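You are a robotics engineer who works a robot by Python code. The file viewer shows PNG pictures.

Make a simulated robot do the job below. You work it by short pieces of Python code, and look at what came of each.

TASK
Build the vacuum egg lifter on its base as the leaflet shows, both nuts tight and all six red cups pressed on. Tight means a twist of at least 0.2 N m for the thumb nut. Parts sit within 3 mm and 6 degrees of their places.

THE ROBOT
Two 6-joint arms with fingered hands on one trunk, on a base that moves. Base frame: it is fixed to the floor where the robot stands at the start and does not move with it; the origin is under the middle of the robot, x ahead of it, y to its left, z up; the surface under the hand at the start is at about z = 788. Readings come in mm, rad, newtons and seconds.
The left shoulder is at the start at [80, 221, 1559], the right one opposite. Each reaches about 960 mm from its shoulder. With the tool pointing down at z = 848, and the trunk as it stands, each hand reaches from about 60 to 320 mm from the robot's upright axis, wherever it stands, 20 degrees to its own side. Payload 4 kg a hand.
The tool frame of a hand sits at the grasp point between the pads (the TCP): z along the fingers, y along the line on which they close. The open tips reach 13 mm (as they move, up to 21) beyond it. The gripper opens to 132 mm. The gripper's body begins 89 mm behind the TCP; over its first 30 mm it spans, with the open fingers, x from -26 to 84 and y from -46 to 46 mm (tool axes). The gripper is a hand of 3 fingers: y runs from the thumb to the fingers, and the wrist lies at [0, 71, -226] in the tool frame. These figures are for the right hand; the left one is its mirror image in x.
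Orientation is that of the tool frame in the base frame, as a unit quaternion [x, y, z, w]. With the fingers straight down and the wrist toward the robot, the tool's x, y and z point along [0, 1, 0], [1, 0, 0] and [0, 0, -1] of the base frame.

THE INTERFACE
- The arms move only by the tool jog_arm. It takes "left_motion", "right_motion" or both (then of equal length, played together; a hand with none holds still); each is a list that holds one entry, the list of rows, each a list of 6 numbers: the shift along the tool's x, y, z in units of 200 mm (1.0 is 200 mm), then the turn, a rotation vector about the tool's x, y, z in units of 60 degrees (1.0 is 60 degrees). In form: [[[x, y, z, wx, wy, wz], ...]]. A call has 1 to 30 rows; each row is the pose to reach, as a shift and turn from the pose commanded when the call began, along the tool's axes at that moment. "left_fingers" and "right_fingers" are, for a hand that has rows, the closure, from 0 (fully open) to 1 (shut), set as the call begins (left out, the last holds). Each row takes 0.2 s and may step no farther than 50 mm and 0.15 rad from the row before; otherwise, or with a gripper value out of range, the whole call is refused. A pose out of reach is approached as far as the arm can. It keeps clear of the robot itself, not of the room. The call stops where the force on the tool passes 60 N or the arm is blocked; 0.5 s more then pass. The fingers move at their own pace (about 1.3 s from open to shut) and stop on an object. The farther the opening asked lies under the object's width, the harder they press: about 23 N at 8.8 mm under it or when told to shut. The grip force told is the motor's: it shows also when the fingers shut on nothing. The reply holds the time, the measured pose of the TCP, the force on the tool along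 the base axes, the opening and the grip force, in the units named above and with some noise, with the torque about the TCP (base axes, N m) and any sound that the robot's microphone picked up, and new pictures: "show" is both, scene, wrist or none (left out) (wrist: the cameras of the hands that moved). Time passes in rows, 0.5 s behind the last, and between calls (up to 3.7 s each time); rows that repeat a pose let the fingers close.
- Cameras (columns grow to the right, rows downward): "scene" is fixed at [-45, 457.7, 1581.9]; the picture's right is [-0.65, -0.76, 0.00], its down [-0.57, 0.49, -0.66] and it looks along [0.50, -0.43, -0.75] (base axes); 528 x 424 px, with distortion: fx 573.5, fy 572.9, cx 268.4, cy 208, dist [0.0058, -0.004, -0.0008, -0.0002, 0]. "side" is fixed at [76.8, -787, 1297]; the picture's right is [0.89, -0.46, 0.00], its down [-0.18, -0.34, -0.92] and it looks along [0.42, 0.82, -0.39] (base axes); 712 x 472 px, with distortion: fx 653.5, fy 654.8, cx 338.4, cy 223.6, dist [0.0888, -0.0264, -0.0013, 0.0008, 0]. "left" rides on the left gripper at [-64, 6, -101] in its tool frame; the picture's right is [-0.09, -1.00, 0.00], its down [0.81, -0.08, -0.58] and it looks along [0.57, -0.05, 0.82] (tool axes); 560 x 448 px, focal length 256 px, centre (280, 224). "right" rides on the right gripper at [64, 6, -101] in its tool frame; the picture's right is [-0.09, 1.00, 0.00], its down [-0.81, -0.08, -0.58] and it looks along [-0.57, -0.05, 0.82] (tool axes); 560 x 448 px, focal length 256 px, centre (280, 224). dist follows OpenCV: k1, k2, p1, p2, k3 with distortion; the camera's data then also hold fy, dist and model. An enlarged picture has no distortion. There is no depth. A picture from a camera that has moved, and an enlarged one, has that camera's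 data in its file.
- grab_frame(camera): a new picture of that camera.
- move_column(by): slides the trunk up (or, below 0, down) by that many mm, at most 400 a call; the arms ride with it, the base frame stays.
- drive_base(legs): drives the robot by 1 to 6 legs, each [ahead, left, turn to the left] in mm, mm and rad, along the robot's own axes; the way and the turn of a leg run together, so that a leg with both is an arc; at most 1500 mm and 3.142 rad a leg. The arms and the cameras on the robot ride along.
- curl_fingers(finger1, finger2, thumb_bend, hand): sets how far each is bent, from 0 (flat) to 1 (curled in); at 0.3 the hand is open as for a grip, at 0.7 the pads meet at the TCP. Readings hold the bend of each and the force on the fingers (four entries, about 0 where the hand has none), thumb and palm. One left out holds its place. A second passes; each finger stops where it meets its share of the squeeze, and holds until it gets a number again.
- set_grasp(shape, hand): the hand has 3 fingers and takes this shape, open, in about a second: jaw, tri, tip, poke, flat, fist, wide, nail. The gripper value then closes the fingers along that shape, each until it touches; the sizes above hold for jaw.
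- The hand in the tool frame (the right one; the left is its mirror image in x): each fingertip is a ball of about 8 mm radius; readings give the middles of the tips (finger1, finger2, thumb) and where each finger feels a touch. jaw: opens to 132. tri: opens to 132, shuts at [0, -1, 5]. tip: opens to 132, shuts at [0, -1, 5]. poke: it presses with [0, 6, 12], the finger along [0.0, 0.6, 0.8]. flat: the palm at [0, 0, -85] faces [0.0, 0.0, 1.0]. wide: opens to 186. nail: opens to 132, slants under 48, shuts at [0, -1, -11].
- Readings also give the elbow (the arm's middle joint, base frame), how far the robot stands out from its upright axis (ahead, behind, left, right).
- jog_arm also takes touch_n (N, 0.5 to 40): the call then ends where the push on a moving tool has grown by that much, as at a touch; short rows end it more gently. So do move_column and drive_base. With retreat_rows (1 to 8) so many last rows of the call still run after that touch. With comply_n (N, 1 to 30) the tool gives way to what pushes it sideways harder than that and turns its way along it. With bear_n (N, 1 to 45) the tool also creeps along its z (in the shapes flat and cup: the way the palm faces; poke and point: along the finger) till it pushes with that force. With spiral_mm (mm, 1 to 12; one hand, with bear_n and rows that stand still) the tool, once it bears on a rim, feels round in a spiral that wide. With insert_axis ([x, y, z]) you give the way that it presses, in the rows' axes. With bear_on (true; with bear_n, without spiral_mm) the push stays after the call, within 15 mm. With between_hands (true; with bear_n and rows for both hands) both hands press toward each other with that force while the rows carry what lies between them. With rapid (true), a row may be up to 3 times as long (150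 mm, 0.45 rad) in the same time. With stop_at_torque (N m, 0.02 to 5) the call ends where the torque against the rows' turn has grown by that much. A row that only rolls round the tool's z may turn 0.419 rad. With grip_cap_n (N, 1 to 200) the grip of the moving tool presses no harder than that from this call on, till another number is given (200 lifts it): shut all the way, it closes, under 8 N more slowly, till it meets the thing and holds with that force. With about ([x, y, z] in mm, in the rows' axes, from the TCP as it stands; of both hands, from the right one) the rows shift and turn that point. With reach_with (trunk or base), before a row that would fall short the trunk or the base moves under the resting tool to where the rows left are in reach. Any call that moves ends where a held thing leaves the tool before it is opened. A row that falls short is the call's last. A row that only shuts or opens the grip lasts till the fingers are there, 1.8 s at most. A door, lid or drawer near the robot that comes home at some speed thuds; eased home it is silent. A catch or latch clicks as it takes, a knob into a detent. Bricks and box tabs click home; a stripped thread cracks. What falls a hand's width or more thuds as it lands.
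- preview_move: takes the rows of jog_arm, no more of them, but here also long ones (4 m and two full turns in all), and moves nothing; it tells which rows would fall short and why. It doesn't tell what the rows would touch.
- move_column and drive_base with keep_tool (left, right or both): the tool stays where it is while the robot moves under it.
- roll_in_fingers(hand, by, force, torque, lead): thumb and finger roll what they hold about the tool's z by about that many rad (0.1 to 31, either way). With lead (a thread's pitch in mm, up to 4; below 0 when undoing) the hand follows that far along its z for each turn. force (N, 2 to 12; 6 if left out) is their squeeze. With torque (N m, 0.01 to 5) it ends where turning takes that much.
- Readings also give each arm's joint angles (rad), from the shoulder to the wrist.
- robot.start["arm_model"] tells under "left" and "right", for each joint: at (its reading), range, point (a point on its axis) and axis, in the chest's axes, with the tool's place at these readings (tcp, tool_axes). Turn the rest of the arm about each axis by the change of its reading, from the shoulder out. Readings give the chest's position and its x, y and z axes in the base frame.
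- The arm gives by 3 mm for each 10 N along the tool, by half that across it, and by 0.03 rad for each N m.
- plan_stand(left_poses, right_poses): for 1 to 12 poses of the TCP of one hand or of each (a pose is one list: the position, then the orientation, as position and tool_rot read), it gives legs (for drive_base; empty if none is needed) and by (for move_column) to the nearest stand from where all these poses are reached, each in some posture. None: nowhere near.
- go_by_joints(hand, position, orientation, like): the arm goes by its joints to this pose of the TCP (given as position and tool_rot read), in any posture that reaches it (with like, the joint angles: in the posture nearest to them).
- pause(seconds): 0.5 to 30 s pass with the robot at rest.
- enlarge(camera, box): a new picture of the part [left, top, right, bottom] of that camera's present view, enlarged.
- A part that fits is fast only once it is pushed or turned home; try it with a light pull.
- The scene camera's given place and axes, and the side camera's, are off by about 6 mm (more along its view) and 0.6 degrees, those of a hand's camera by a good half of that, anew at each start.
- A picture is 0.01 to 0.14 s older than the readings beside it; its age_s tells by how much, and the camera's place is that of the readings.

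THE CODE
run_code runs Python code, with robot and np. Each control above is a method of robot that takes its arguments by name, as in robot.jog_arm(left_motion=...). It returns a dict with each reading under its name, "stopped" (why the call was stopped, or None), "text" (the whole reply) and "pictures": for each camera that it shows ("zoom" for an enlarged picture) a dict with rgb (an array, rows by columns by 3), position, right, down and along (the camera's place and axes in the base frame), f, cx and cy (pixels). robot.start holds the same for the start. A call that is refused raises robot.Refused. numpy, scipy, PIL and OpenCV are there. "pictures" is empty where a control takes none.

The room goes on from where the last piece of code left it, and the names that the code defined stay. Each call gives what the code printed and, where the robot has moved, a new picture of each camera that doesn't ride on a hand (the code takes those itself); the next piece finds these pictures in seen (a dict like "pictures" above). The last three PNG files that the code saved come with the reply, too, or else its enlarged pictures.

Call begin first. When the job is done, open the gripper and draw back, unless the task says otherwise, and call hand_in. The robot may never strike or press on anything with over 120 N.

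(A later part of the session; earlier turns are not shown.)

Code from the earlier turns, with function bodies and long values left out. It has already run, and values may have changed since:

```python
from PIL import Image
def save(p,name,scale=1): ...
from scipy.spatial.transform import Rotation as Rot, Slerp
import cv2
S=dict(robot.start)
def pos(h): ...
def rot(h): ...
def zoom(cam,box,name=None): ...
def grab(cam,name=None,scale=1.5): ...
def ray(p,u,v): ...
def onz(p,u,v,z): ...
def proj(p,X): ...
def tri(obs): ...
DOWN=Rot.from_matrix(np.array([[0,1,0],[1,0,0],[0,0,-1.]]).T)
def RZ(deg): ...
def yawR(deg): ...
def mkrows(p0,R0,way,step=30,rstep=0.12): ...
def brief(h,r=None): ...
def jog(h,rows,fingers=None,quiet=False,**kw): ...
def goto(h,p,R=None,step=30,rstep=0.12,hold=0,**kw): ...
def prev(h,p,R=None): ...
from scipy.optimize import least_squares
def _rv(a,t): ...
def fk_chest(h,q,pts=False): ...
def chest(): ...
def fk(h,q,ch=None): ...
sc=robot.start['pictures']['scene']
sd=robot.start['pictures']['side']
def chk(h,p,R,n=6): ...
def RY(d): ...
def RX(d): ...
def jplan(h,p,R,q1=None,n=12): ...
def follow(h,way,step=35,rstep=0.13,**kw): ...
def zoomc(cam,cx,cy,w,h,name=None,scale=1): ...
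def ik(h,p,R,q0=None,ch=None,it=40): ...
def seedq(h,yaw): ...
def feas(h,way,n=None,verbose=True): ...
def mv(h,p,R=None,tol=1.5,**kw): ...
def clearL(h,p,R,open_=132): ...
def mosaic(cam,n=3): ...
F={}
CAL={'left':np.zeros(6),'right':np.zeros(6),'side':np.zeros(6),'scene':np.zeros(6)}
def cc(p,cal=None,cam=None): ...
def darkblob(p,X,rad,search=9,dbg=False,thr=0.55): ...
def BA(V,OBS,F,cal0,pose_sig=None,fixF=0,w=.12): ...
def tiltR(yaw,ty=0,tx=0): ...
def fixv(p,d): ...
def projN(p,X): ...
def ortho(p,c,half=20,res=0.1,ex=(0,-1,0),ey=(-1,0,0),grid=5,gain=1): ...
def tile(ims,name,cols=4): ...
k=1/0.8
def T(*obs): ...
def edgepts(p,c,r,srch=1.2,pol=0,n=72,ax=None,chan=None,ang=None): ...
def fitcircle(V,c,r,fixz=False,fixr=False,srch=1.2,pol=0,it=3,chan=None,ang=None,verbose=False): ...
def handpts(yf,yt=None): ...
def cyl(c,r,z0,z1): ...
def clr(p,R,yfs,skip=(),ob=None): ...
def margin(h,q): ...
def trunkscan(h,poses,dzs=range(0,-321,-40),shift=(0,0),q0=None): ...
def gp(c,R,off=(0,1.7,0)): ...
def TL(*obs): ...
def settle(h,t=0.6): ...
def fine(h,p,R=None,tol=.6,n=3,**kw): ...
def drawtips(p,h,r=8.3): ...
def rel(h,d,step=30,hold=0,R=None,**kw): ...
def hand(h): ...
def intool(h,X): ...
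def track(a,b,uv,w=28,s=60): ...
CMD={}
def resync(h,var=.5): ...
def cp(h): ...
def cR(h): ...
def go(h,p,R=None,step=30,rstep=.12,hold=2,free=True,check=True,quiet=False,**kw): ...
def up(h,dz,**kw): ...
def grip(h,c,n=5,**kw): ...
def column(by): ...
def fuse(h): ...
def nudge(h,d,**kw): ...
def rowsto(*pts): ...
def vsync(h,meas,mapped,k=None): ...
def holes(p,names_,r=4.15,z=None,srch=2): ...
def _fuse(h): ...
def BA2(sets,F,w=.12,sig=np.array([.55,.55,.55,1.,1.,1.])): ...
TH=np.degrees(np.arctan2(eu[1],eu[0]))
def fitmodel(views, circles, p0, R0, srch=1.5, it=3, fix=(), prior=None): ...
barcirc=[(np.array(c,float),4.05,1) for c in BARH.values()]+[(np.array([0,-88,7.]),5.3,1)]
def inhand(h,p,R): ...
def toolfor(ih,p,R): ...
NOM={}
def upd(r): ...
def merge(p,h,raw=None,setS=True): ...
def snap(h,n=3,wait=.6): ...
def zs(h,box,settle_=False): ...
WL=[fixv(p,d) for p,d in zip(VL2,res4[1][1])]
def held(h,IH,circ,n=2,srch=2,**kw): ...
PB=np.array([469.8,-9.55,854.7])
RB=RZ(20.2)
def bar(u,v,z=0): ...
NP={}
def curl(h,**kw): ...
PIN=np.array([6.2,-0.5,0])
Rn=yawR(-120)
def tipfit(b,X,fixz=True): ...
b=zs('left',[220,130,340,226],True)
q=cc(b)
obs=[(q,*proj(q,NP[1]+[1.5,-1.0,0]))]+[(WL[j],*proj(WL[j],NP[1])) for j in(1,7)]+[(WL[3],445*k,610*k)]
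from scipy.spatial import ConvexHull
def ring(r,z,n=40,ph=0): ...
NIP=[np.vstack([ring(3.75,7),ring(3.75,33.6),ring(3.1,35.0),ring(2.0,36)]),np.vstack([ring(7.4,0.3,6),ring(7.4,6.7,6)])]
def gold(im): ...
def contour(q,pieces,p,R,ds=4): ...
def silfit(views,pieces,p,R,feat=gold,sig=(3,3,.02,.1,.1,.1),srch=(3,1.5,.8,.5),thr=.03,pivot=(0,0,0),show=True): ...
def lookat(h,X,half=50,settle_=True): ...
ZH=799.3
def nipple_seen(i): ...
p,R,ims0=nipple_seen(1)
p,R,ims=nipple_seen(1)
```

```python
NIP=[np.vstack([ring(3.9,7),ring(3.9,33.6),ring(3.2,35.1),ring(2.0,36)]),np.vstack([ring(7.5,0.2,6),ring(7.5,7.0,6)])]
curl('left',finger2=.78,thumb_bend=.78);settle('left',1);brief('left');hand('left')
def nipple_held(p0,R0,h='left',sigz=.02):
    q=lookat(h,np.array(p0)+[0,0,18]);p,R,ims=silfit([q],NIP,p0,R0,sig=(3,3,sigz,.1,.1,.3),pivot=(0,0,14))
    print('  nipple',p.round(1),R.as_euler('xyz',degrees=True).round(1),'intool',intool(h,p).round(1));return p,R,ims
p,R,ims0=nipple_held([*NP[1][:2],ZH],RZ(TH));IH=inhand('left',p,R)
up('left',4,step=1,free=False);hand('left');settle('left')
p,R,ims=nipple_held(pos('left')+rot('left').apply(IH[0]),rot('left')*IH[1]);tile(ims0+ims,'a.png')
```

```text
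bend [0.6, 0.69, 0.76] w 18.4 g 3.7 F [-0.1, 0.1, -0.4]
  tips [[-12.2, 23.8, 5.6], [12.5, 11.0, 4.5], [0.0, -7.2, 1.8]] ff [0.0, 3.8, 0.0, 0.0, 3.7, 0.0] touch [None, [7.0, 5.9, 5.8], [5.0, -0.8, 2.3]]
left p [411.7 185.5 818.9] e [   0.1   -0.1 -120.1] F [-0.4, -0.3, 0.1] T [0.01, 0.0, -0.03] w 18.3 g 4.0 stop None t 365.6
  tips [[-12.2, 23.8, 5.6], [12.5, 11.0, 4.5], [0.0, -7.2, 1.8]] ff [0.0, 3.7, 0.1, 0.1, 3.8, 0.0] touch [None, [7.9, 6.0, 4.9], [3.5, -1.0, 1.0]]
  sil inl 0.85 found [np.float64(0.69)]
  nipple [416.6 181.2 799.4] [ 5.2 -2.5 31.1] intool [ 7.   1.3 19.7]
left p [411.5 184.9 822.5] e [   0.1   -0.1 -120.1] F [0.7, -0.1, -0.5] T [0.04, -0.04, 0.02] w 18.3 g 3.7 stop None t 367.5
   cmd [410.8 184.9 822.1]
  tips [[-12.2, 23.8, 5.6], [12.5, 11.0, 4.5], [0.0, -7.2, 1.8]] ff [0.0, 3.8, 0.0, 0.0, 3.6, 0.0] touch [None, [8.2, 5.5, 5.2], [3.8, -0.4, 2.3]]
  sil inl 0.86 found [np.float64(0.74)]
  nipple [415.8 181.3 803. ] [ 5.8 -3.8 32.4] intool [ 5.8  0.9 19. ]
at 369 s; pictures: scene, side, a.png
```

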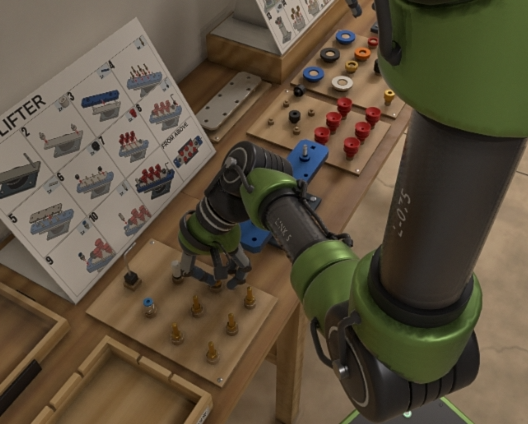

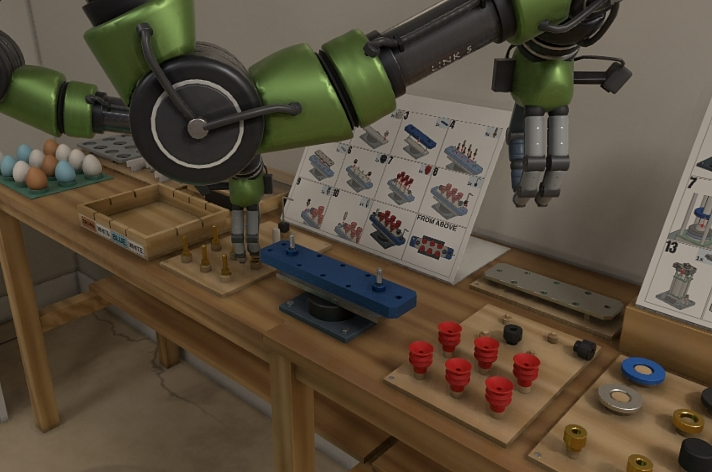

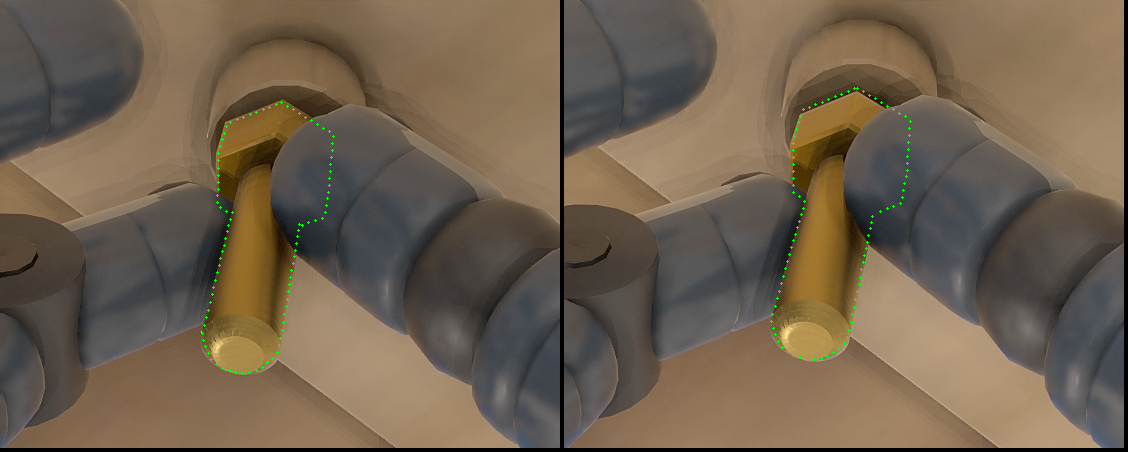

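```python
def upright(ih,p,h,yaw=None):
    Rn_=cR(h)*ih[1];z=Rn_.apply([0,0,1]);ax=np.cross(z,[0,0,1]);a=np.arcsin(np.linalg.norm(ax))
    Rp=Rot.from_rotvec(ax/max(np.linalg.norm(ax),1e-9)*a)*Rn_
    if yaw is not None: Rp=RZ(yaw)*Rp
    return toolfor(ih,p,Rp)
IH=inhand('left',p,R)
tp,Rt=upright(IH,[*NP[1][:2],804],'left');go('left',tp,Rt,rstep=.03,free=False)
go('left',tp+[0,0,16],step=2);hand('left')
p,R,ims=nipple_held(pos('left')+rot('left').apply(IH[0]),rot('left')*IH[1],sigz=.3)
u,v=proj(sd,p);a=zoomc('side',u,v,60,40);tile(ims+[a['rgb']],'a.png')
```

```text
left p [411.8 187.7 822.4] e [   3.7   -5.8 -120.3] F [0.3, 0.0, -0.3] T [-0.01, 0.01, 0.02] w 17.8 g 3.4 stop None t 370.2
   cmd [411.7 188.2 822.4]
left p [411.8 189.1 837.7] e [   3.5   -6.  -120.4] F [-0.5, 0.3, -0.3] T [-0.02, -0.01, 0.02] w 17.8 g 3.1 stop None t 372.3
   cmd [411.7 188.3 838.3]
  tips [[-12.2, 23.8, 5.6], [12.5, 11.0, 4.5], [0.0, -7.2, 1.8]] ff [0.0, 3.8, 0.0, 0.0, 3.6, 0.0] touch [None, [8.4, 6.2, 3.6], [3.6, 0.8, 3.3]]
  sil inl 0.95 found [np.float64(0.74)]
  nipple [416.8 182.1 819.6] [-0.4  0.2 33.1] intool [ 6.6  1.1 19.2]
at 373 s; pictures: scene, side, a.png
```

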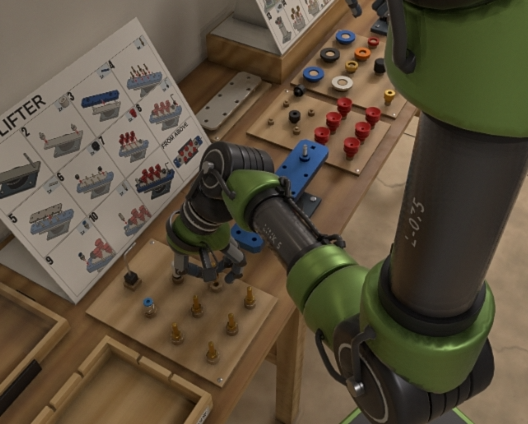

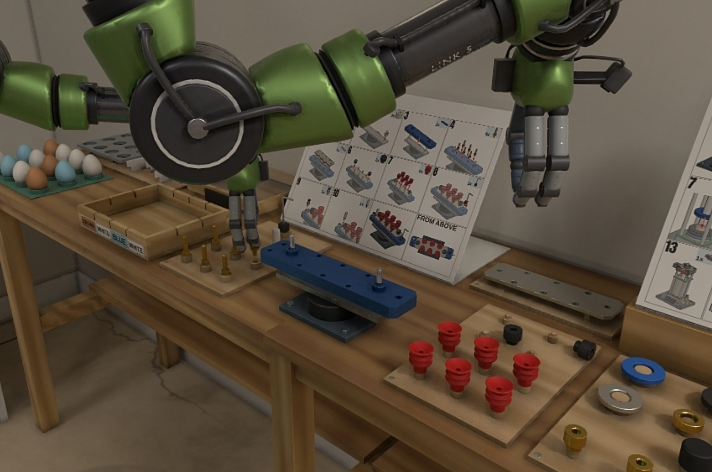

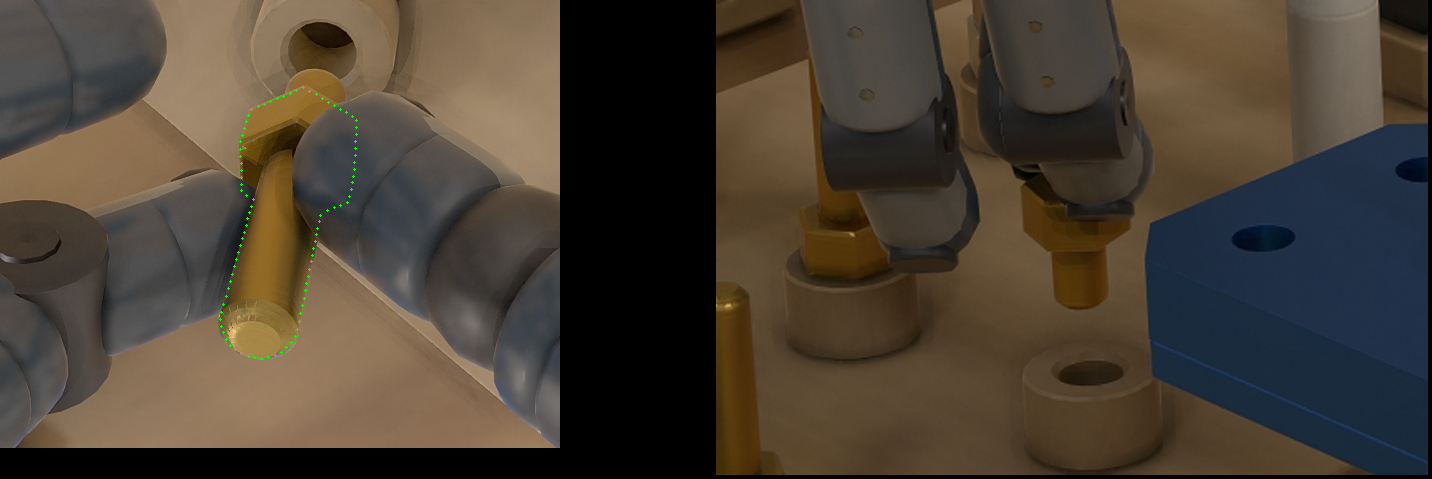

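```python
NIP=NIP[:2]+[np.vstack([ring(3.5,0),ring(3.5,-10),ring(2.6,-11)])]
def handpts(yf,yt=None):
    if np.ndim(yf): ya,yb,yt=yf   # finger at x=-12, finger at x=+12, thumb
    else: ya=yb=yf;yt=-yf-1
    P=[]
    def seg(a,b,r0,r1,n=7):
        for s in np.linspace(0,1,n): P.append([*(np.array(a)*(1-s)+np.array(b)*s),r0*(1-s)+r1*s])
    for x,y in((-12,ya),(12,yb)):
        a=[x,y,5];b=[x,y+14,-15.5];c=[x,22+y*.75+7.5,-45];d=[x,24,-95]
        seg(a,b,8.3,9);seg(b,c,9,10);seg(c,d,10,11);seg([x-5,y+1,14.5],[x+5,y+1,14.5],1.5,1.5,3)
    a=[0,yt,4];c=[0,yt*.85-32,-44];d=[0,-22,-100];seg(a,c,8.5,11,12);seg(c,d,11,12);seg([-5,yt-1,13.5],[5,yt-1,13.5],1.5,1.5,3)
    return np.array(P)
HO={'FR':(22,-50),'FM':(22,0),'FL':(22,50),'NR':(-22,-50),'NM':(-22,0),'NL':(-22,50)}
OBB={'sR':[cyl(F['sR'],4,850,886.2),cyl(F['sR'],10,850,862)],'sL':[cyl(F['sL'],4,850,886.2),cyl(F['sL'],10,850,862)]}
IH=inhand('left',p,R)
ob=dict(OBB)
for n in HO:
    out=[]
    for yw in(20.2-60,20.2,20.2+60):
        tp,Rt=toolfor(IH,bar(*HO[n]),RZ(yw));out.append((round((Rt*DOWN.inv()).as_euler('xyz',degrees=True)[2]),clr(tp,Rt,[(24,15,-16),(24,11,-7)],ob=ob),round(ik('left',tp+[0,0,40],Rt)[1])))
    print(n,out);ob[n]=[cyl(bar(*HO[n]),4,854,891),cyl(bar(*HO[n]),7.5,854,862)]
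```

```text
FR [(167, (23.1, 'sR'), 0), (-133, (11.9, 'sR'), 0), (-73, (-4.6, 'sR'), 0)]
FM [(167, (34.4, 'FR'), 0), (-133, (26.5, 'FR'), 0), (-73, (12.1, 'FR'), 0)]
FL [(167, (-4.5, 'sL'), 0), (-133, (14.4, 'sL'), 0), (-73, (2.0, 'sL'), 3)]
NR [(167, (1.4, 'FR'), 0), (-133, (11.4, 'FM'), 0), (-73, (12.5, 'sR'), 9)]
NM [(167, (1.4, 'FM'), 0), (-133, (11.4, 'FL'), 0), (-73, (12.1, 'NR'), 18)]
NL [(167, (1.4, 'FL'), 0), (-133, (2.4, 'sL'), 0), (-73, (12.1, 'NM'), 19)]
at 373 s; pictures: none, as the robot has not moved
```

```python
def barfit(q,circ=None,srch=2):
    return fitmodel([q],circ or barcirc[:8],PB,RB,srch=srch,fix=(3,4))
def view_insert(hole,IH,free_holes,h='left',pieces=None):
    b=snap(h,2);q=cc(b)
    circ=[(np.array([*HO[n],0.]),4.05,1) for n in free_holes]+barcirc[6:8]
    q2=lookat(h,pos(h)+rot(h).apply(IH[0])+[0,0,14],55,False)
    p,R,ims=silfit([q2],NIP,pos(h)+rot(h).apply(IH[0]),rot(h)*IH[1],sig=(2,2,.3,.1,.1,.3),pivot=(0,0,14))
    pb,Rb_=fitmodel([q],circ,PB,RB,srch=2,fix=(3,4))
    X=pb+Rb_.apply([*HO[hole],0]);tip=p+R.apply([0,0,-11])
    for u in projN(q2,X+ring(4.05,0,24)): cv2.circle(ims[0],(int(u[0]),int(u[1])),1,(255,0,0),-1)
    print('  tip-hole',(tip-X).round(2),'nipple',R.as_euler('xyz',degrees=True).round(1),'intool',intool(h,p).round(1),'bar-map',(X-bar(*HO[hole])).round(1))
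    return p,R,X,ims
go('left',cp('left')+[0,0,95],step=15)
tp,Rt=toolfor(IH,bar(*HO['FR'],62),RZ(20.2));go('left',tp,Rt,step=20)
tp,Rt=toolfor(IH,bar(*HO['FR'],16),RZ(20.2));go('left',tp,Rt,step=8);hand('left')
p,R,X,ims=view_insert('FR',IH,['FM','FL','NR','NM','NL'])
u,v=proj(sd,p);a=zoomc('side',u,v,60,40);tile(ims+[a['rgb']],'a.png')
```

```text
left p [411.6 186.9 933.6] e [   3.5   -6.  -120.4] F [-0.9, 0.1, 0.0] T [0.0, -0.02, -0.04] w 17.8 g 3.5 stop None t 375.7
   cmd [411.7 188.2 933.3]
left p [505.7 -39.9 936.1] e [   3.4   -5.7 -133.3] F [1.1, 0.5, 0.1] T [0.02, -0.04, -0.01] w 17.8 g 3.7 stop None t 379.4
   cmd [504.3 -41.3 935.3]
left p [504.5 -41.5 889.5] e [   3.4   -5.7 -133.3] F [-0.2, -0.2, -0.7] T [0.02, 0.01, -0.02] w 17.8 g 3.3 stop None t 381.7
   cmd [504.2 -41.4 889.3]
  tips [[-12.2, 23.8, 5.6], [12.5, 11.0, 4.5], [0.0, -7.2, 1.8]] ff [0.1, 3.7, 0.0, 0.0, 3.7, 0.0] touch [None, [8.3, 6.0, 3.7], [4.8, -1.1, 3.3]]
  sil inl 0.77 found [np.float64(0.78)]
  fit used [0, 2, 3] res 0.041 dr 0.04
  tip-hole [ 0.22 -1.62  0.91] nipple [ 4.6  0.6 28.4] intool [ 8.5  0.9 23.6] bar-map [0.9 0.6 0.2]
at 382 s; pictures: scene, side, a.png
```

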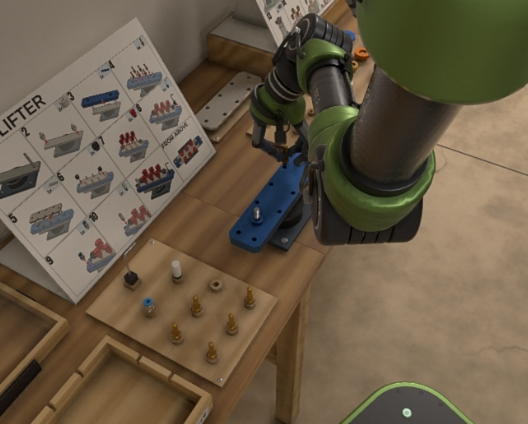

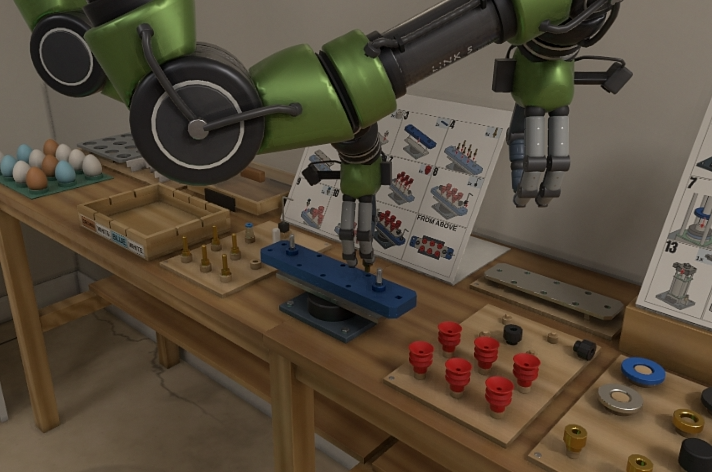

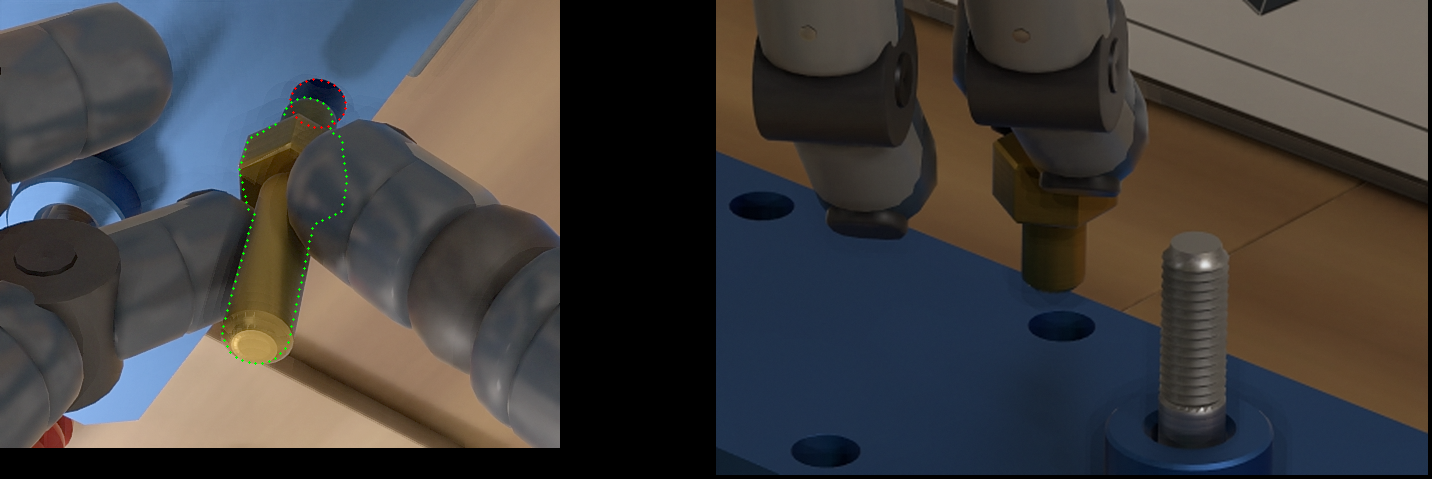

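```python
def sidez(X,w=70,cam='side'):
    base=sd if cam=='side' else sc
    u,v=proj(cc(base,cam=cam),X);hh=w*base['rgb'].shape[0]/base['rgb'].shape[1];p=zoomc(cam,u,v,w,hh);p['cam']=cam;return p
def calfixed(cam,obs):
    def f(x):
        out=[]
        for p,X,uv in obs:
            q=cc(p,x);out+=list((projN(q,X)-uv)/q['f']*((X-q['position'])@q['along']))
        return np.r_[out,x[:3]/7*.2,x[3:]/10*.2]
    s=least_squares(f,CAL[cam],loss='soft_l1',f_scale=.3);CAL[cam]=s.x;print(cam,s.x,np.round(s.fun[:-6],2))
pts={'NL':bar(*HO['NL']),'NM':bar(*HO['NM']),'NR':bar(*HO['NR']),'FL':bar(*HO['FL']),'FR':bar(*HO['FR']),'pN':bar(-15,123),'pF':bar(15,123),'c1':F['c1'],'c4':F['c4'],'c6':F['c6'],'c3':F['c3']}
ZS={n:sidez(X,90) for n,X in pts.items()}
ims=[]
for n,X in pts.items():
    q=cc(ZS[n]);u,v=proj(q,X);im=(255*(q['rgb']/255.)**.6).astype(np.uint8);cv2.drawMarker(im,(int(u),int(v)),(0,255,0));ims.append(im[int(v)-120:int(v)+120,int(u)-140:int(u)+140])
tile(ims,'a.png',6);print(list(pts))
```

```text
['NL', 'NM', 'NR', 'FL', 'FR', 'pN', 'pF', 'c1', 'c4', 'c6', 'c3']
at 382 s; pictures: a.png
```

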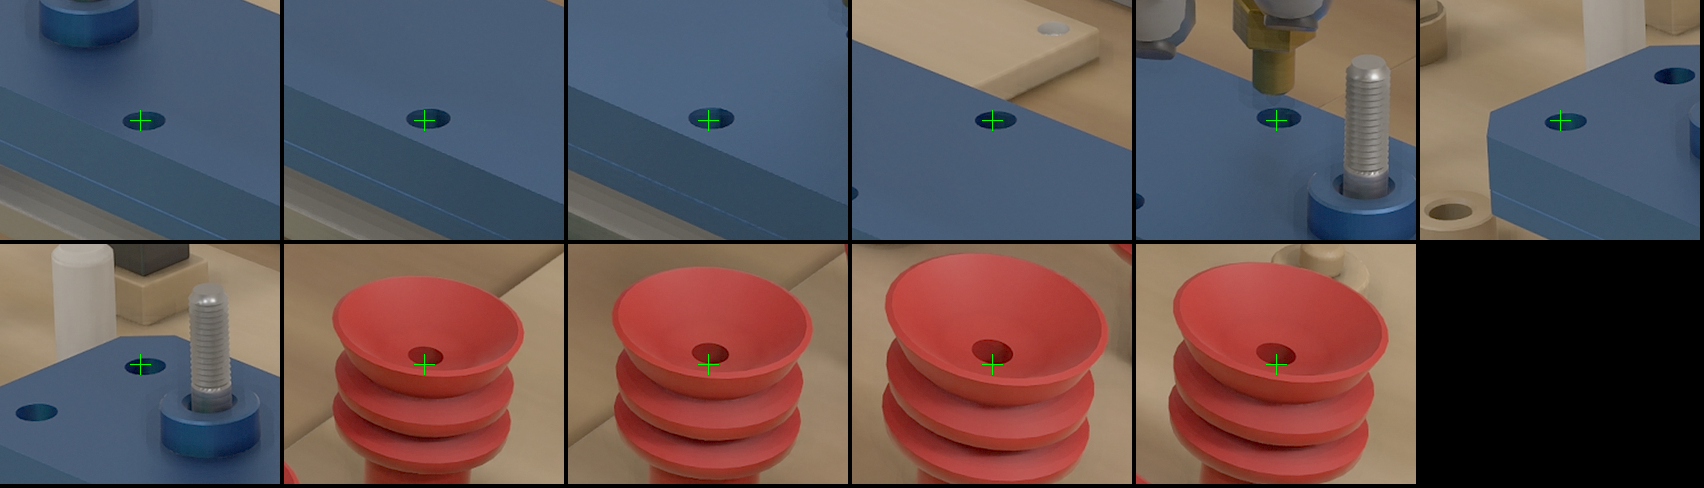

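```python
obs=[]
for n in ['NL','NM','NR','FL','FR','pN','pF']:
    q=cc(ZS[n]);x=fitcircle([q],pts[n],4.05,fixz=True,fixr=True,pol=1,srch=2.2);obs.append((ZS[n],pts[n],projN(q,x[0][:3])))
calfixed('side',obs)
def silfit(views,pieces,p,R,feat=gold,sig=(3,3,.02,.1,.1,.1),srch=(2.5,1.5,.8,.5),thr=.03,pivot=(0,0,0),prior=None):
    p0,R0=np.array(p,float),R;x=np.zeros(6);pv=np.array(pivot,float);sig=np.array(sig,float)
    def pose(x):
        Rr=Rot.from_rotvec(x[3:])*R0;return p0+x[:3]+R0.apply(pv)-Rr.apply(pv),Rr
    G=[cv2.GaussianBlur(feat(q['rgb']),(0,0),1.0) for q in views]
    for sr in srch:
        p,R=pose(x);M=[]
        for q,g in zip(views,G):
            P,N=contour(q,pieces,p,R);uv=projN(q,p+R.apply(P));sc_=q['f']/((p-q['position'])@q['along'])
            t=np.arange(-sr*sc_-2,sr*sc_+2.1,.5);U=uv[:,None,:]+N[:,None,:]*t[None,:,None]-.5
            I=cv2.remap(g,U[...,0].astype(np.float32),U[...,1].astype(np.float32),cv2.INTER_LINEAR,borderMode=cv2.BORDER_REPLICATE)
            D=I[:,:-6]-I[:,6:];j=D.argmax(1);s=D.max(1);ok=(s>thr)&(j>0)&(j<D.shape[1]-1)
            M.append((q,P[ok],N[ok],(uv+N*t[j+3][:,None])[ok],sc_,ok.mean()))
        fs=max(.15,sr/5)
        def res(x):
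            p,R=pose(x);return np.concatenate([((projN(q,p+R.apply(P))-E)*N).sum(1)/sc_ for q,P,N,E,sc_,_ in M])
        def f(x):
            r=res(x);return np.r_[np.sign(r)*fs*np.sqrt(np.log1p((r/fs)**2))/.6,x/sig]
        s=least_squares(f,x,x_scale=sig);x=s.x
    p,R=pose(x);ims=[]
    for q in views:
        im=(255*(q['rgb']/255.)**.65).astype(np.uint8);P,N=contour(q,pieces,p,R,7)
        for u in projN(q,p+R.apply(P)): cv2.circle(im,(int(u[0]),int(u[1])),1,(0,255,0),-1)
        ims.append(im)
    print('  sil inl',round(float((np.abs(res(x))<.2).mean()),2),'found',[round(float(m[5]),2) for m in M])
    return p,R,ims
def localize(h,circ,b=None,P=None,R=None,srch=2):
    # corrects the hand's pose so that the bar lies where the map has it
    P=PB if P is None else P;R=RB if R is None else R
    b=b or snap(h,2);pb,Rb_=fitmodel([cc(b)],circ,P,R,srch=srch,fix=(3,4,5))
    d=P-pb;S[h+'_position']=list(pos(h)+d);print('  loc',d.round(2));return d
def shifted(q,d):
    q=dict(q);q['position']=q['position']+d;return q
def view_insert(hole,IH,free_holes,h='left',side=True):
    b=snap(h,2);q2=lookat(h,pos(h)+rot(h).apply(IH[0])+[0,0,14],55,False)
    d=localize(h,[(np.array([*HO[n],0.]),4.05,1) for n in free_holes]+barcirc[6:8],b);q2=shifted(q2,d)
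    p0=pos(h)+rot(h).apply(IH[0]);V=[q2]+([cc(sidez(p0,70))] if side else [])
    p,R,ims=silfit(V,NIP,p0,rot(h)*IH[1],sig=(1.5,1.5,.25,.05,.05,.15),pivot=(0,0,14))
    X=bar(*HO[hole]);tip=p+R.apply([0,0,-11])
    for q,im in zip(V,ims):
        for u in projN(q,X+ring(4.05,0,24)): cv2.circle(im,(int(u[0]),int(u[1])),1,(255,0,0),-1)
    print('  tip-hole',(tip-X).round(2),'nipple',R.as_euler('xyz',degrees=True).round(1),'intool',intool(h,p).round(1),'true-cmd',(pos(h)-cp(h)).round(1))
    return p,R,X,ims
p,R,X,ims=view_insert('FR',IH,['FM','FL','NR','NM','NL']);tile(ims,'a.png')
```

```text
side [ 1.192  1.528 -3.922  1.565 -1.558  3.372] [ 0.02 -0.03  0.02 -0.   -0.01  0.01  0.05 -0.02 -0.02  0.03 -0.06  0.04 -0.   -0.03]
  fit used [0, 2, 3] res 0.042 dr 0.04
  loc [-0.92 -0.63 -0.13]
  sil inl 0.68 found [0.73, 0.25]
  tip-hole [-1.05  0.2   5.17] nipple [ 1.8  0.1 25.3] intool [ 6.   0.8 19.2] true-cmd [-0.8 -0.8  0.2]
at 383 s; pictures: scene, side, a.png
```

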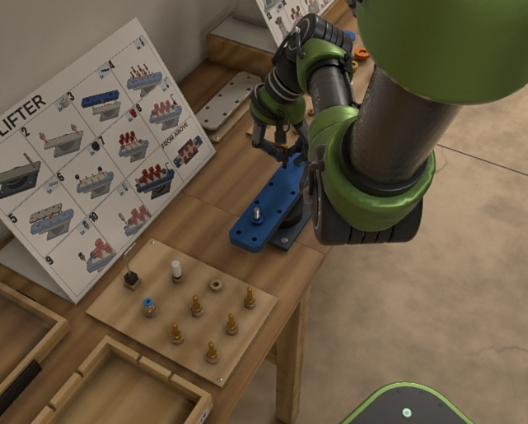

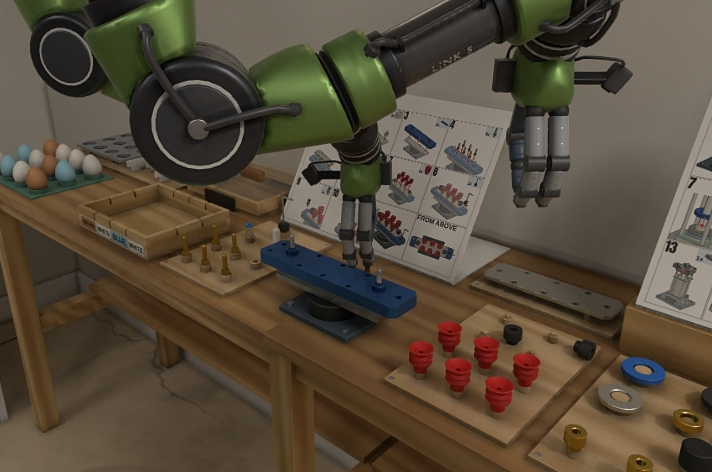

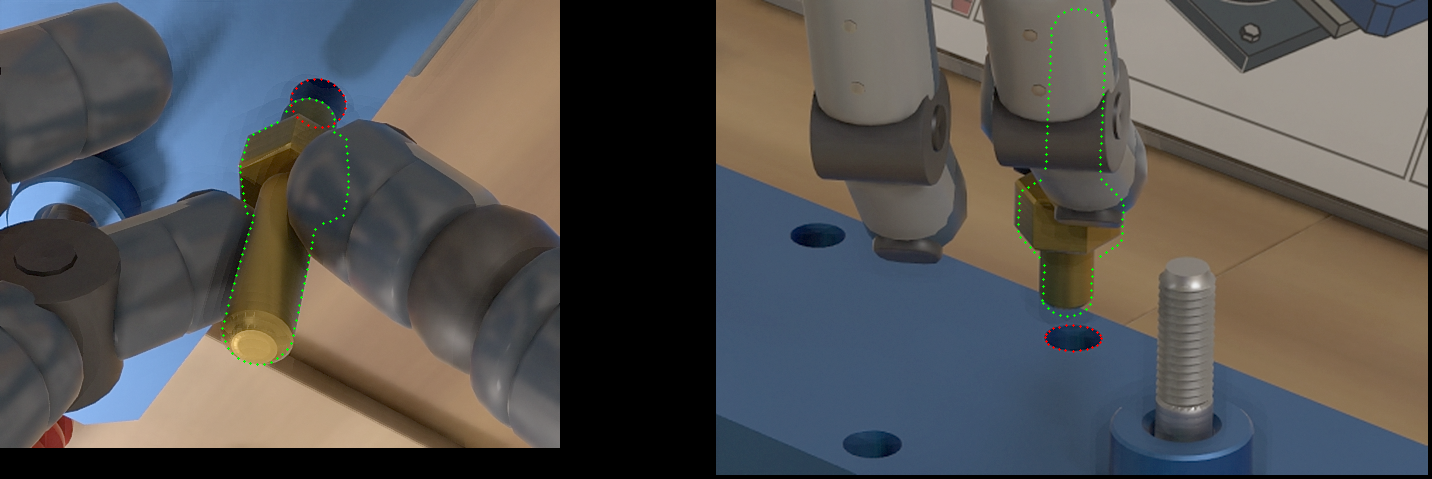

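```python
NIP[2]=np.vstack([ring(3.8,0),ring(3.8,-9.1),ring(2.9,-10)])
def lsync(h,k=.4):
    c=CMD[h];c['p']=c['p']+k*(pos(h)-c['p']);c['v']=min(c['v'],.15)
def aim(h,IH,X,hz,L=10):
    # tool place that puts the stem tip over X with the hex underside at height hz, turn as it stands
    R=rot(h)*IH[1];tip=rot(h).apply(IH[0])+R.apply([0,0,-L]);t=np.array(X,float)-tip;t[2]=X[2]+hz-rot(h).apply(IH[0])[2];return t
IH=inhand('left',p,R);lsync('left')
go('left',aim('left',IH,X,12),step=2,free=False)
p,R,X,ims0=view_insert('FR',IH,['FM','FL','NR','NM','NL']);IH=inhand('left',p,R);lsync('left',.3)
r=go('left',aim('left',IH,X,3),step=1,touch_n=2,hold=0,free=False)
p,R,X,ims=view_insert('FR',IH,['FM','FL','NR','NM','NL']);tile(ims0+ims,'a.png',2)
```

```text
left p [505.  -41.6 885.4] e [   3.4   -5.7 -133.3] F [0.7, 0.0, -0.4] T [0.02, 0.01, 0.03] w 17.8 g 4.2 stop None t 384.0
   cmd [504.5 -42.4 885.3]
  fit used [0, 2, 3] res 0.029 dr 0.05
  loc [-0.1  -0.45 -0.07]
  sil inl 0.66 found [0.74, 0.31]
  tip-hole [-0.3   0.86  1.41] nipple [ 2.6  0.2 27.8] intool [ 5.9  0.8 19.2] true-cmd [-0.1  0.6  0.4]
left p [506.2 -43.8 876.9] e [   3.3   -5.6 -133.3] F [0.3, 1.4, -0.3] T [0.03, -0.04, -0.01] w 17.8 g 3.2 stop None t 387.0
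   cmd [504.7 -42.5 876.3]
  fit used [0, 2, 3] res 0.056 dr 0.07
  loc [-1.09 -0.13 -0.22]
  sil inl 0.59 found [0.67, 0.21]
  tip-hole [-0.14 -0.42 -7.17] nipple [ 4.   0.2 25.4] intool [ 5.7  0.7 19.1] true-cmd [ 0.1 -0.9  0.7]
at 388 s; pictures: scene, side, a.png
```

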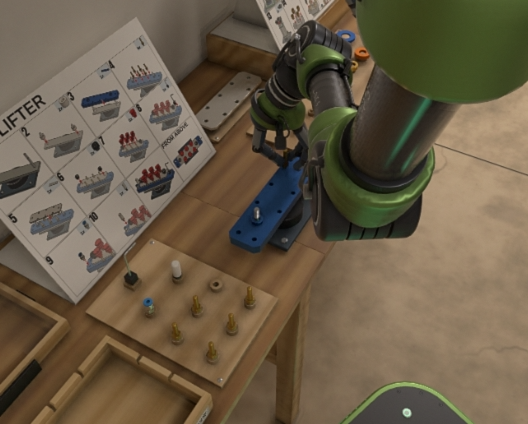

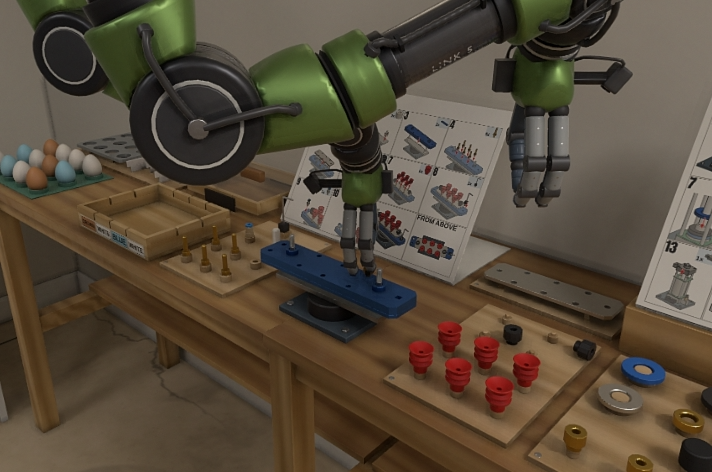

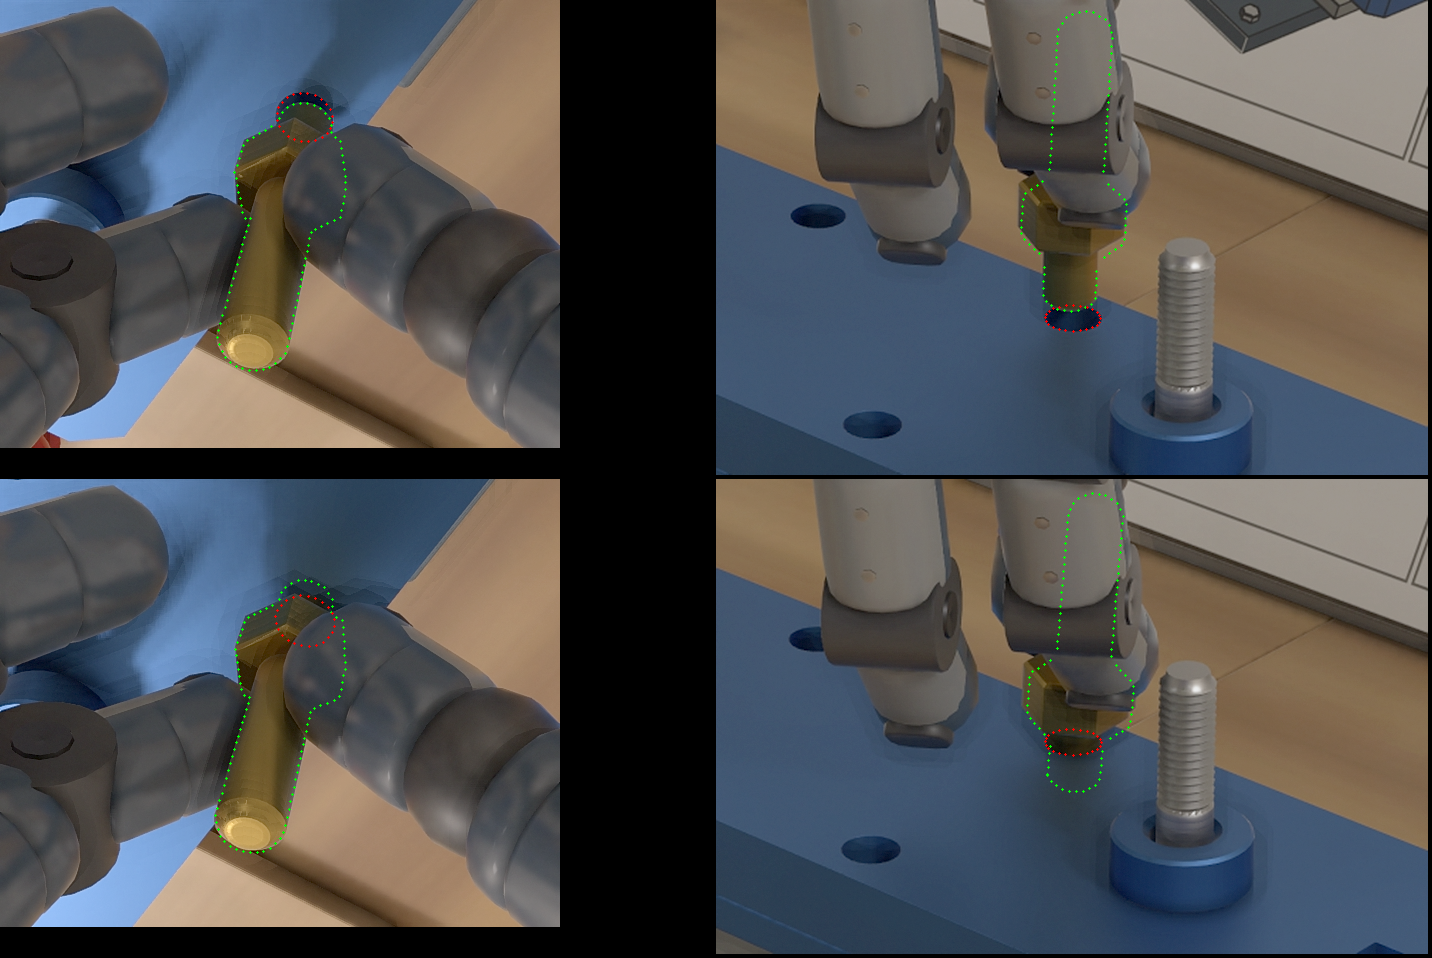

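```python
r=go('left',aim('left',IH,X,-1.5),step=1,touch_n=2.5,hold=0,free=False)
curl('left',finger2=.655,thumb_bend=.655)
up('left',45,step=10)
def seated(hole):
    q=cc(sidez(bar(*HO[hole],15),80));q2=lookat('left',bar(*HO[hole],18),45)
    p,R,ims=silfit([q],NIP[:2],bar(*HO[hole]),RZ(TH),sig=(.3,.3,2,.03,.03,.3));print('  seat',(p-bar(*HO[hole])).round(1),R.as_euler('xyz',degrees=True).round(1))
    return ims+[q2['rgb']]
tile(seated('FR'),'a.png')
```

```text
left p [504.4 -42.1 872.4] e [   3.4   -5.7 -133.3] F [0.4, -0.1, 2.1] T [-0.01, 0.01, 0.0] w 18.3 g 4.4 stop None t 389.0
   cmd [504.6 -42.6 871.8]
  bend [0.6, 0.66, 0.65] w 28.7 g 0.1 F [-0.6, -0.1, 0.6]
  tips [[-12.2, 23.8, 5.6], [11.6, 15.3, 5.4], [0.4, -18.4, 3.4]] ff [0.0, 0.0, 0.0, 0.0, 0.0, 0.0] touch [None, [8.7, 5.6, 5.3], [4.2, -1.6, 3.8]]
left p [504.5 -43.  916.2] e [   3.4   -5.7 -133.3] F [-0.1, 0.2, 1.0] T [-0.02, 0.02, 0.0] w 28.8 g 0.0 stop None t 391.7
   cmd [504.6 -42.6 916.7]
  sil inl 0.81 found [0.86]
  seat [-0.1  0.1  0.1] [-0.1 -0.7 21.7]
at 392 s; pictures: scene, side, a.png
```

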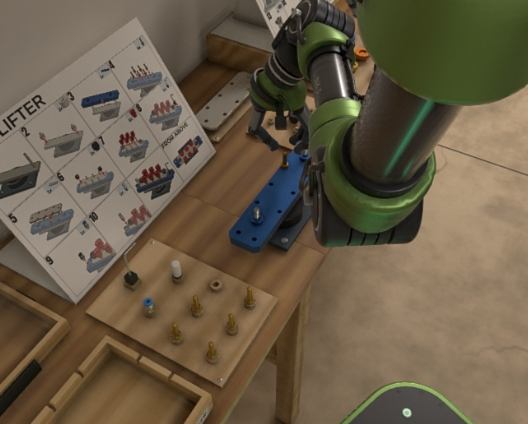

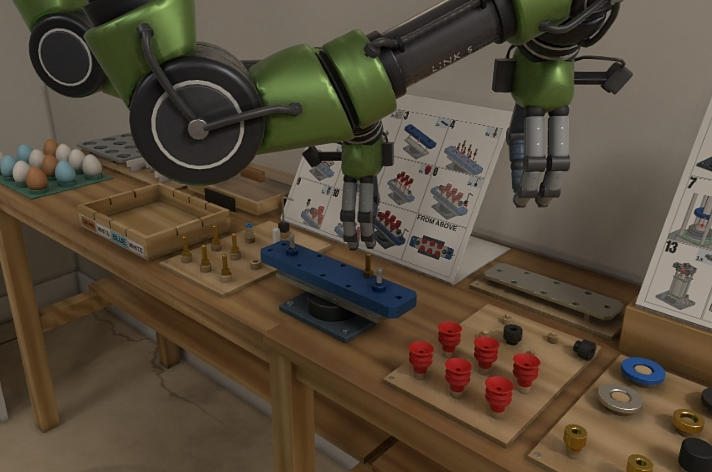

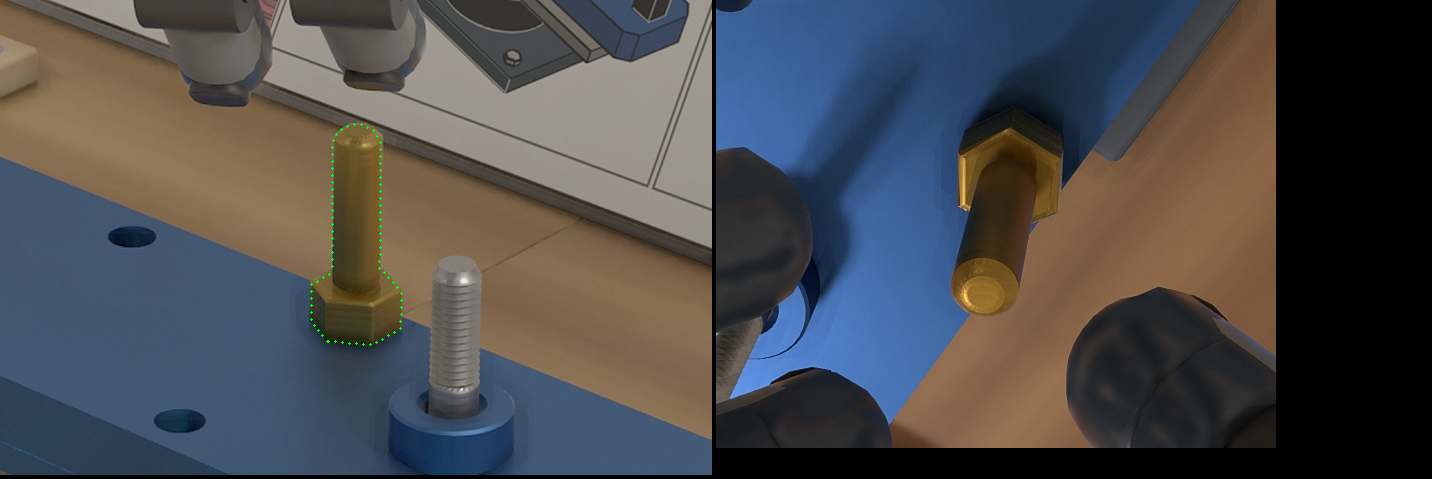

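```python
RPRE=Rot.from_euler('xyz',[3.5,-5.8,-120.3],degrees=True)*DOWN;OPRE=np.array([6.6,0.8,19.2])
def pick_nipple(i):
    o=np.array([*NP[i][:2],ZH]);tp=o-RPRE.apply(OPRE)
    if cp('left')[2]<920: up('left',922-cp('left')[2],quiet=True)
    go('left',[tp[0],tp[1],922],RPRE,quiet=True);go('left',tp+[0,0,42],RPRE,quiet=True,step=20)
    p,R,ims0=nipple_seen(i);vsync('left',p,NP[i]+[.4,0,0])
    r=go('left',tp,RPRE,step=4,touch_n=3,hold=0,quiet=True)
    if r['stopped']: raise Exception('touch on the way down')
    for t in range(3):
        p,R,ims0=nipple_seen(i);e=intool('left',p)-OPRE
        if abs(e[0]*.82-e[1]*.57)<.9 and abs(e[0]*.57+e[1]*.82)<1.5: break
        nudge('left',[e[0]*.7,e[1]*.7,0],quiet=True)
    curl('left',finger2=.78,thumb_bend=.78)
    q=lookat('left',p+[0,0,18]);p,R,ims=silfit([q],NIP[:2],p,R,sig=(2,2,.02,.08,.08,.3),pivot=(0,0,14));IH=inhand('left',p,R)
    print('  pinched',R.as_euler('xyz',degrees=True).round(1),IH[0].round(1),S['left_gripper_force'])
    up('left',16,step=2,quiet=True)
    p0=pos('left')+rot('left').apply(IH[0]);q=lookat('left',p0+[0,0,14]);p0=pos('left')+rot('left').apply(IH[0])
    p,R,ims1=silfit([q],NIP,p0,rot('left')*IH[1],sig=(1.5,1.5,.1,.05,.05,.15),pivot=(0,0,14));IH=inhand('left',p,R)
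    print('  lifted',R.as_euler('xyz',degrees=True).round(1),IH[0].round(1),S['left_gripper_force']);hand('left')
    return IH,ims0+ims1+[sidez(p,70)['rgb']]
IH,ims=pick_nipple(2);tile(ims,'a.png')
```

```text
sil inl 0.73 found [0.95]
  nipple [398.4 233.6 799.3] [-0.   0.  21.2] intool [ 4.4 -5.  61.9]
  vsync [-0.84 -0.68] 0.36
  sil inl 0.81 found [0.84]
  nipple [398.9 233.3 799.3] [ 0.   0.  20.1] intool [ 7.5  2.  18.2]
  bend [0.6, 0.7, 0.69] w 19.6 g 3.2 F [-0.2, -0.5, 0.8]
  tips [[-12.2, 23.8, 5.6], [11.6, 9.5, 3.2], [-0.1, -7.8, 1.2]] ff [0.1, 3.4, 0.0, 0.1, 2.9, 0.1] touch [None, [8.3, 5.3, 6.5], [4.3, -2.7, 2.2]]
  sil inl 0.9 found [0.72]
  pinched [-3.9  3.6 23.2] [ 7.5  1.1 18.1] 3.2
  sil inl 0.88 found [0.75]
  lifted [-2.5  4.3 21.2] [ 6.9  1.  18. ] 3.4
  tips [[-12.2, 23.8, 5.6], [11.7, 11.8, 1.8], [-0.1, -7.8, 1.2]] ff [0.1, 3.3, 0.0, 0.0, 3.3, 0.0] touch [None, [7.9, 5.7, 6.1], [4.3, -2.3, 3.0]]
at 407 s; pictures: scene, side
```

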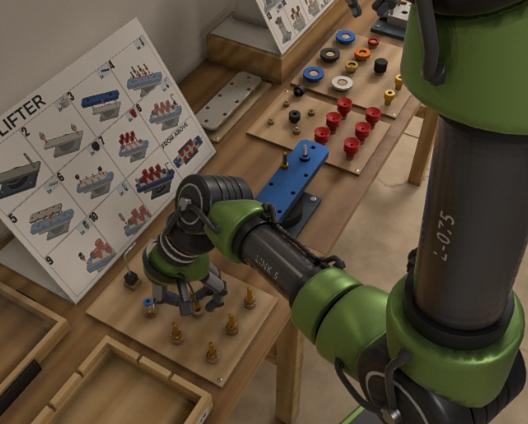

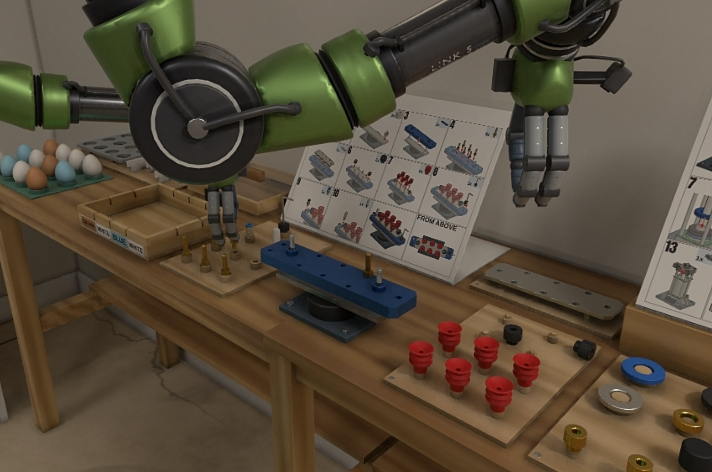

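```python
_tile=tile
def tile(ims,name,cols=4,maxw=1500):
    _tile(ims,name,cols);im=Image.open(name)
    if im.width>maxw: im.resize((maxw,int(im.height*maxw/im.width)),Image.LANCZOS).save(name)
FREE=['FM','FL','NR','NM','NL']
def hover_nipple(hole,IH,yaw=20.2):
    go('left',[*cp('left')[:2],935],step=15,quiet=True)
    tp,Rt=toolfor(IH,bar(*HO[hole],62),RZ(yaw));go('left',tp,Rt,step=20,quiet=True)
    ob=dict(OBB)
    for n in HO:
        if n not in FREE: ob[n]=[cyl(bar(*HO[n]),4,854,891),cyl(bar(*HO[n]),7.5,854,862)]
    tp,Rt=toolfor(IH,bar(*HO[hole],0),RZ(yaw));c=clr(tp,Rt,[(24,15,-17),(24,11,-7)],ob=ob);print('  clearance',c)
    if c[0]<1: raise Exception('too tight')
    tp,Rt=toolfor(IH,bar(*HO[hole],15),RZ(yaw));go('left',tp,Rt,step=8,quiet=True)
    fh=[n for n in FREE if n!=hole]
    p,R,X,ims=view_insert(hole,IH,fh);IH=inhand('left',p,R);lsync('left')
    return IH,ims
IH,ims2=hover_nipple('FM',IH);tile(ims[1:]+ims2,'a.png',2)
```

```text
clearance (23.9, 'FR')
  fit used [0, 2, 3] res 0.024 dr 0.06
  loc [-1.34  0.28 -0.46]
  sil inl 0.79 found [0.68, 0.25]
  tip-hole [-1.47  0.25  3.68] nipple [ 0.8  0.3 28.4] intool [ 6.6  0.8 17.9] true-cmd [-1.4 -0.  -0.4]
at 416 s; pictures: scene, side, a.png
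```

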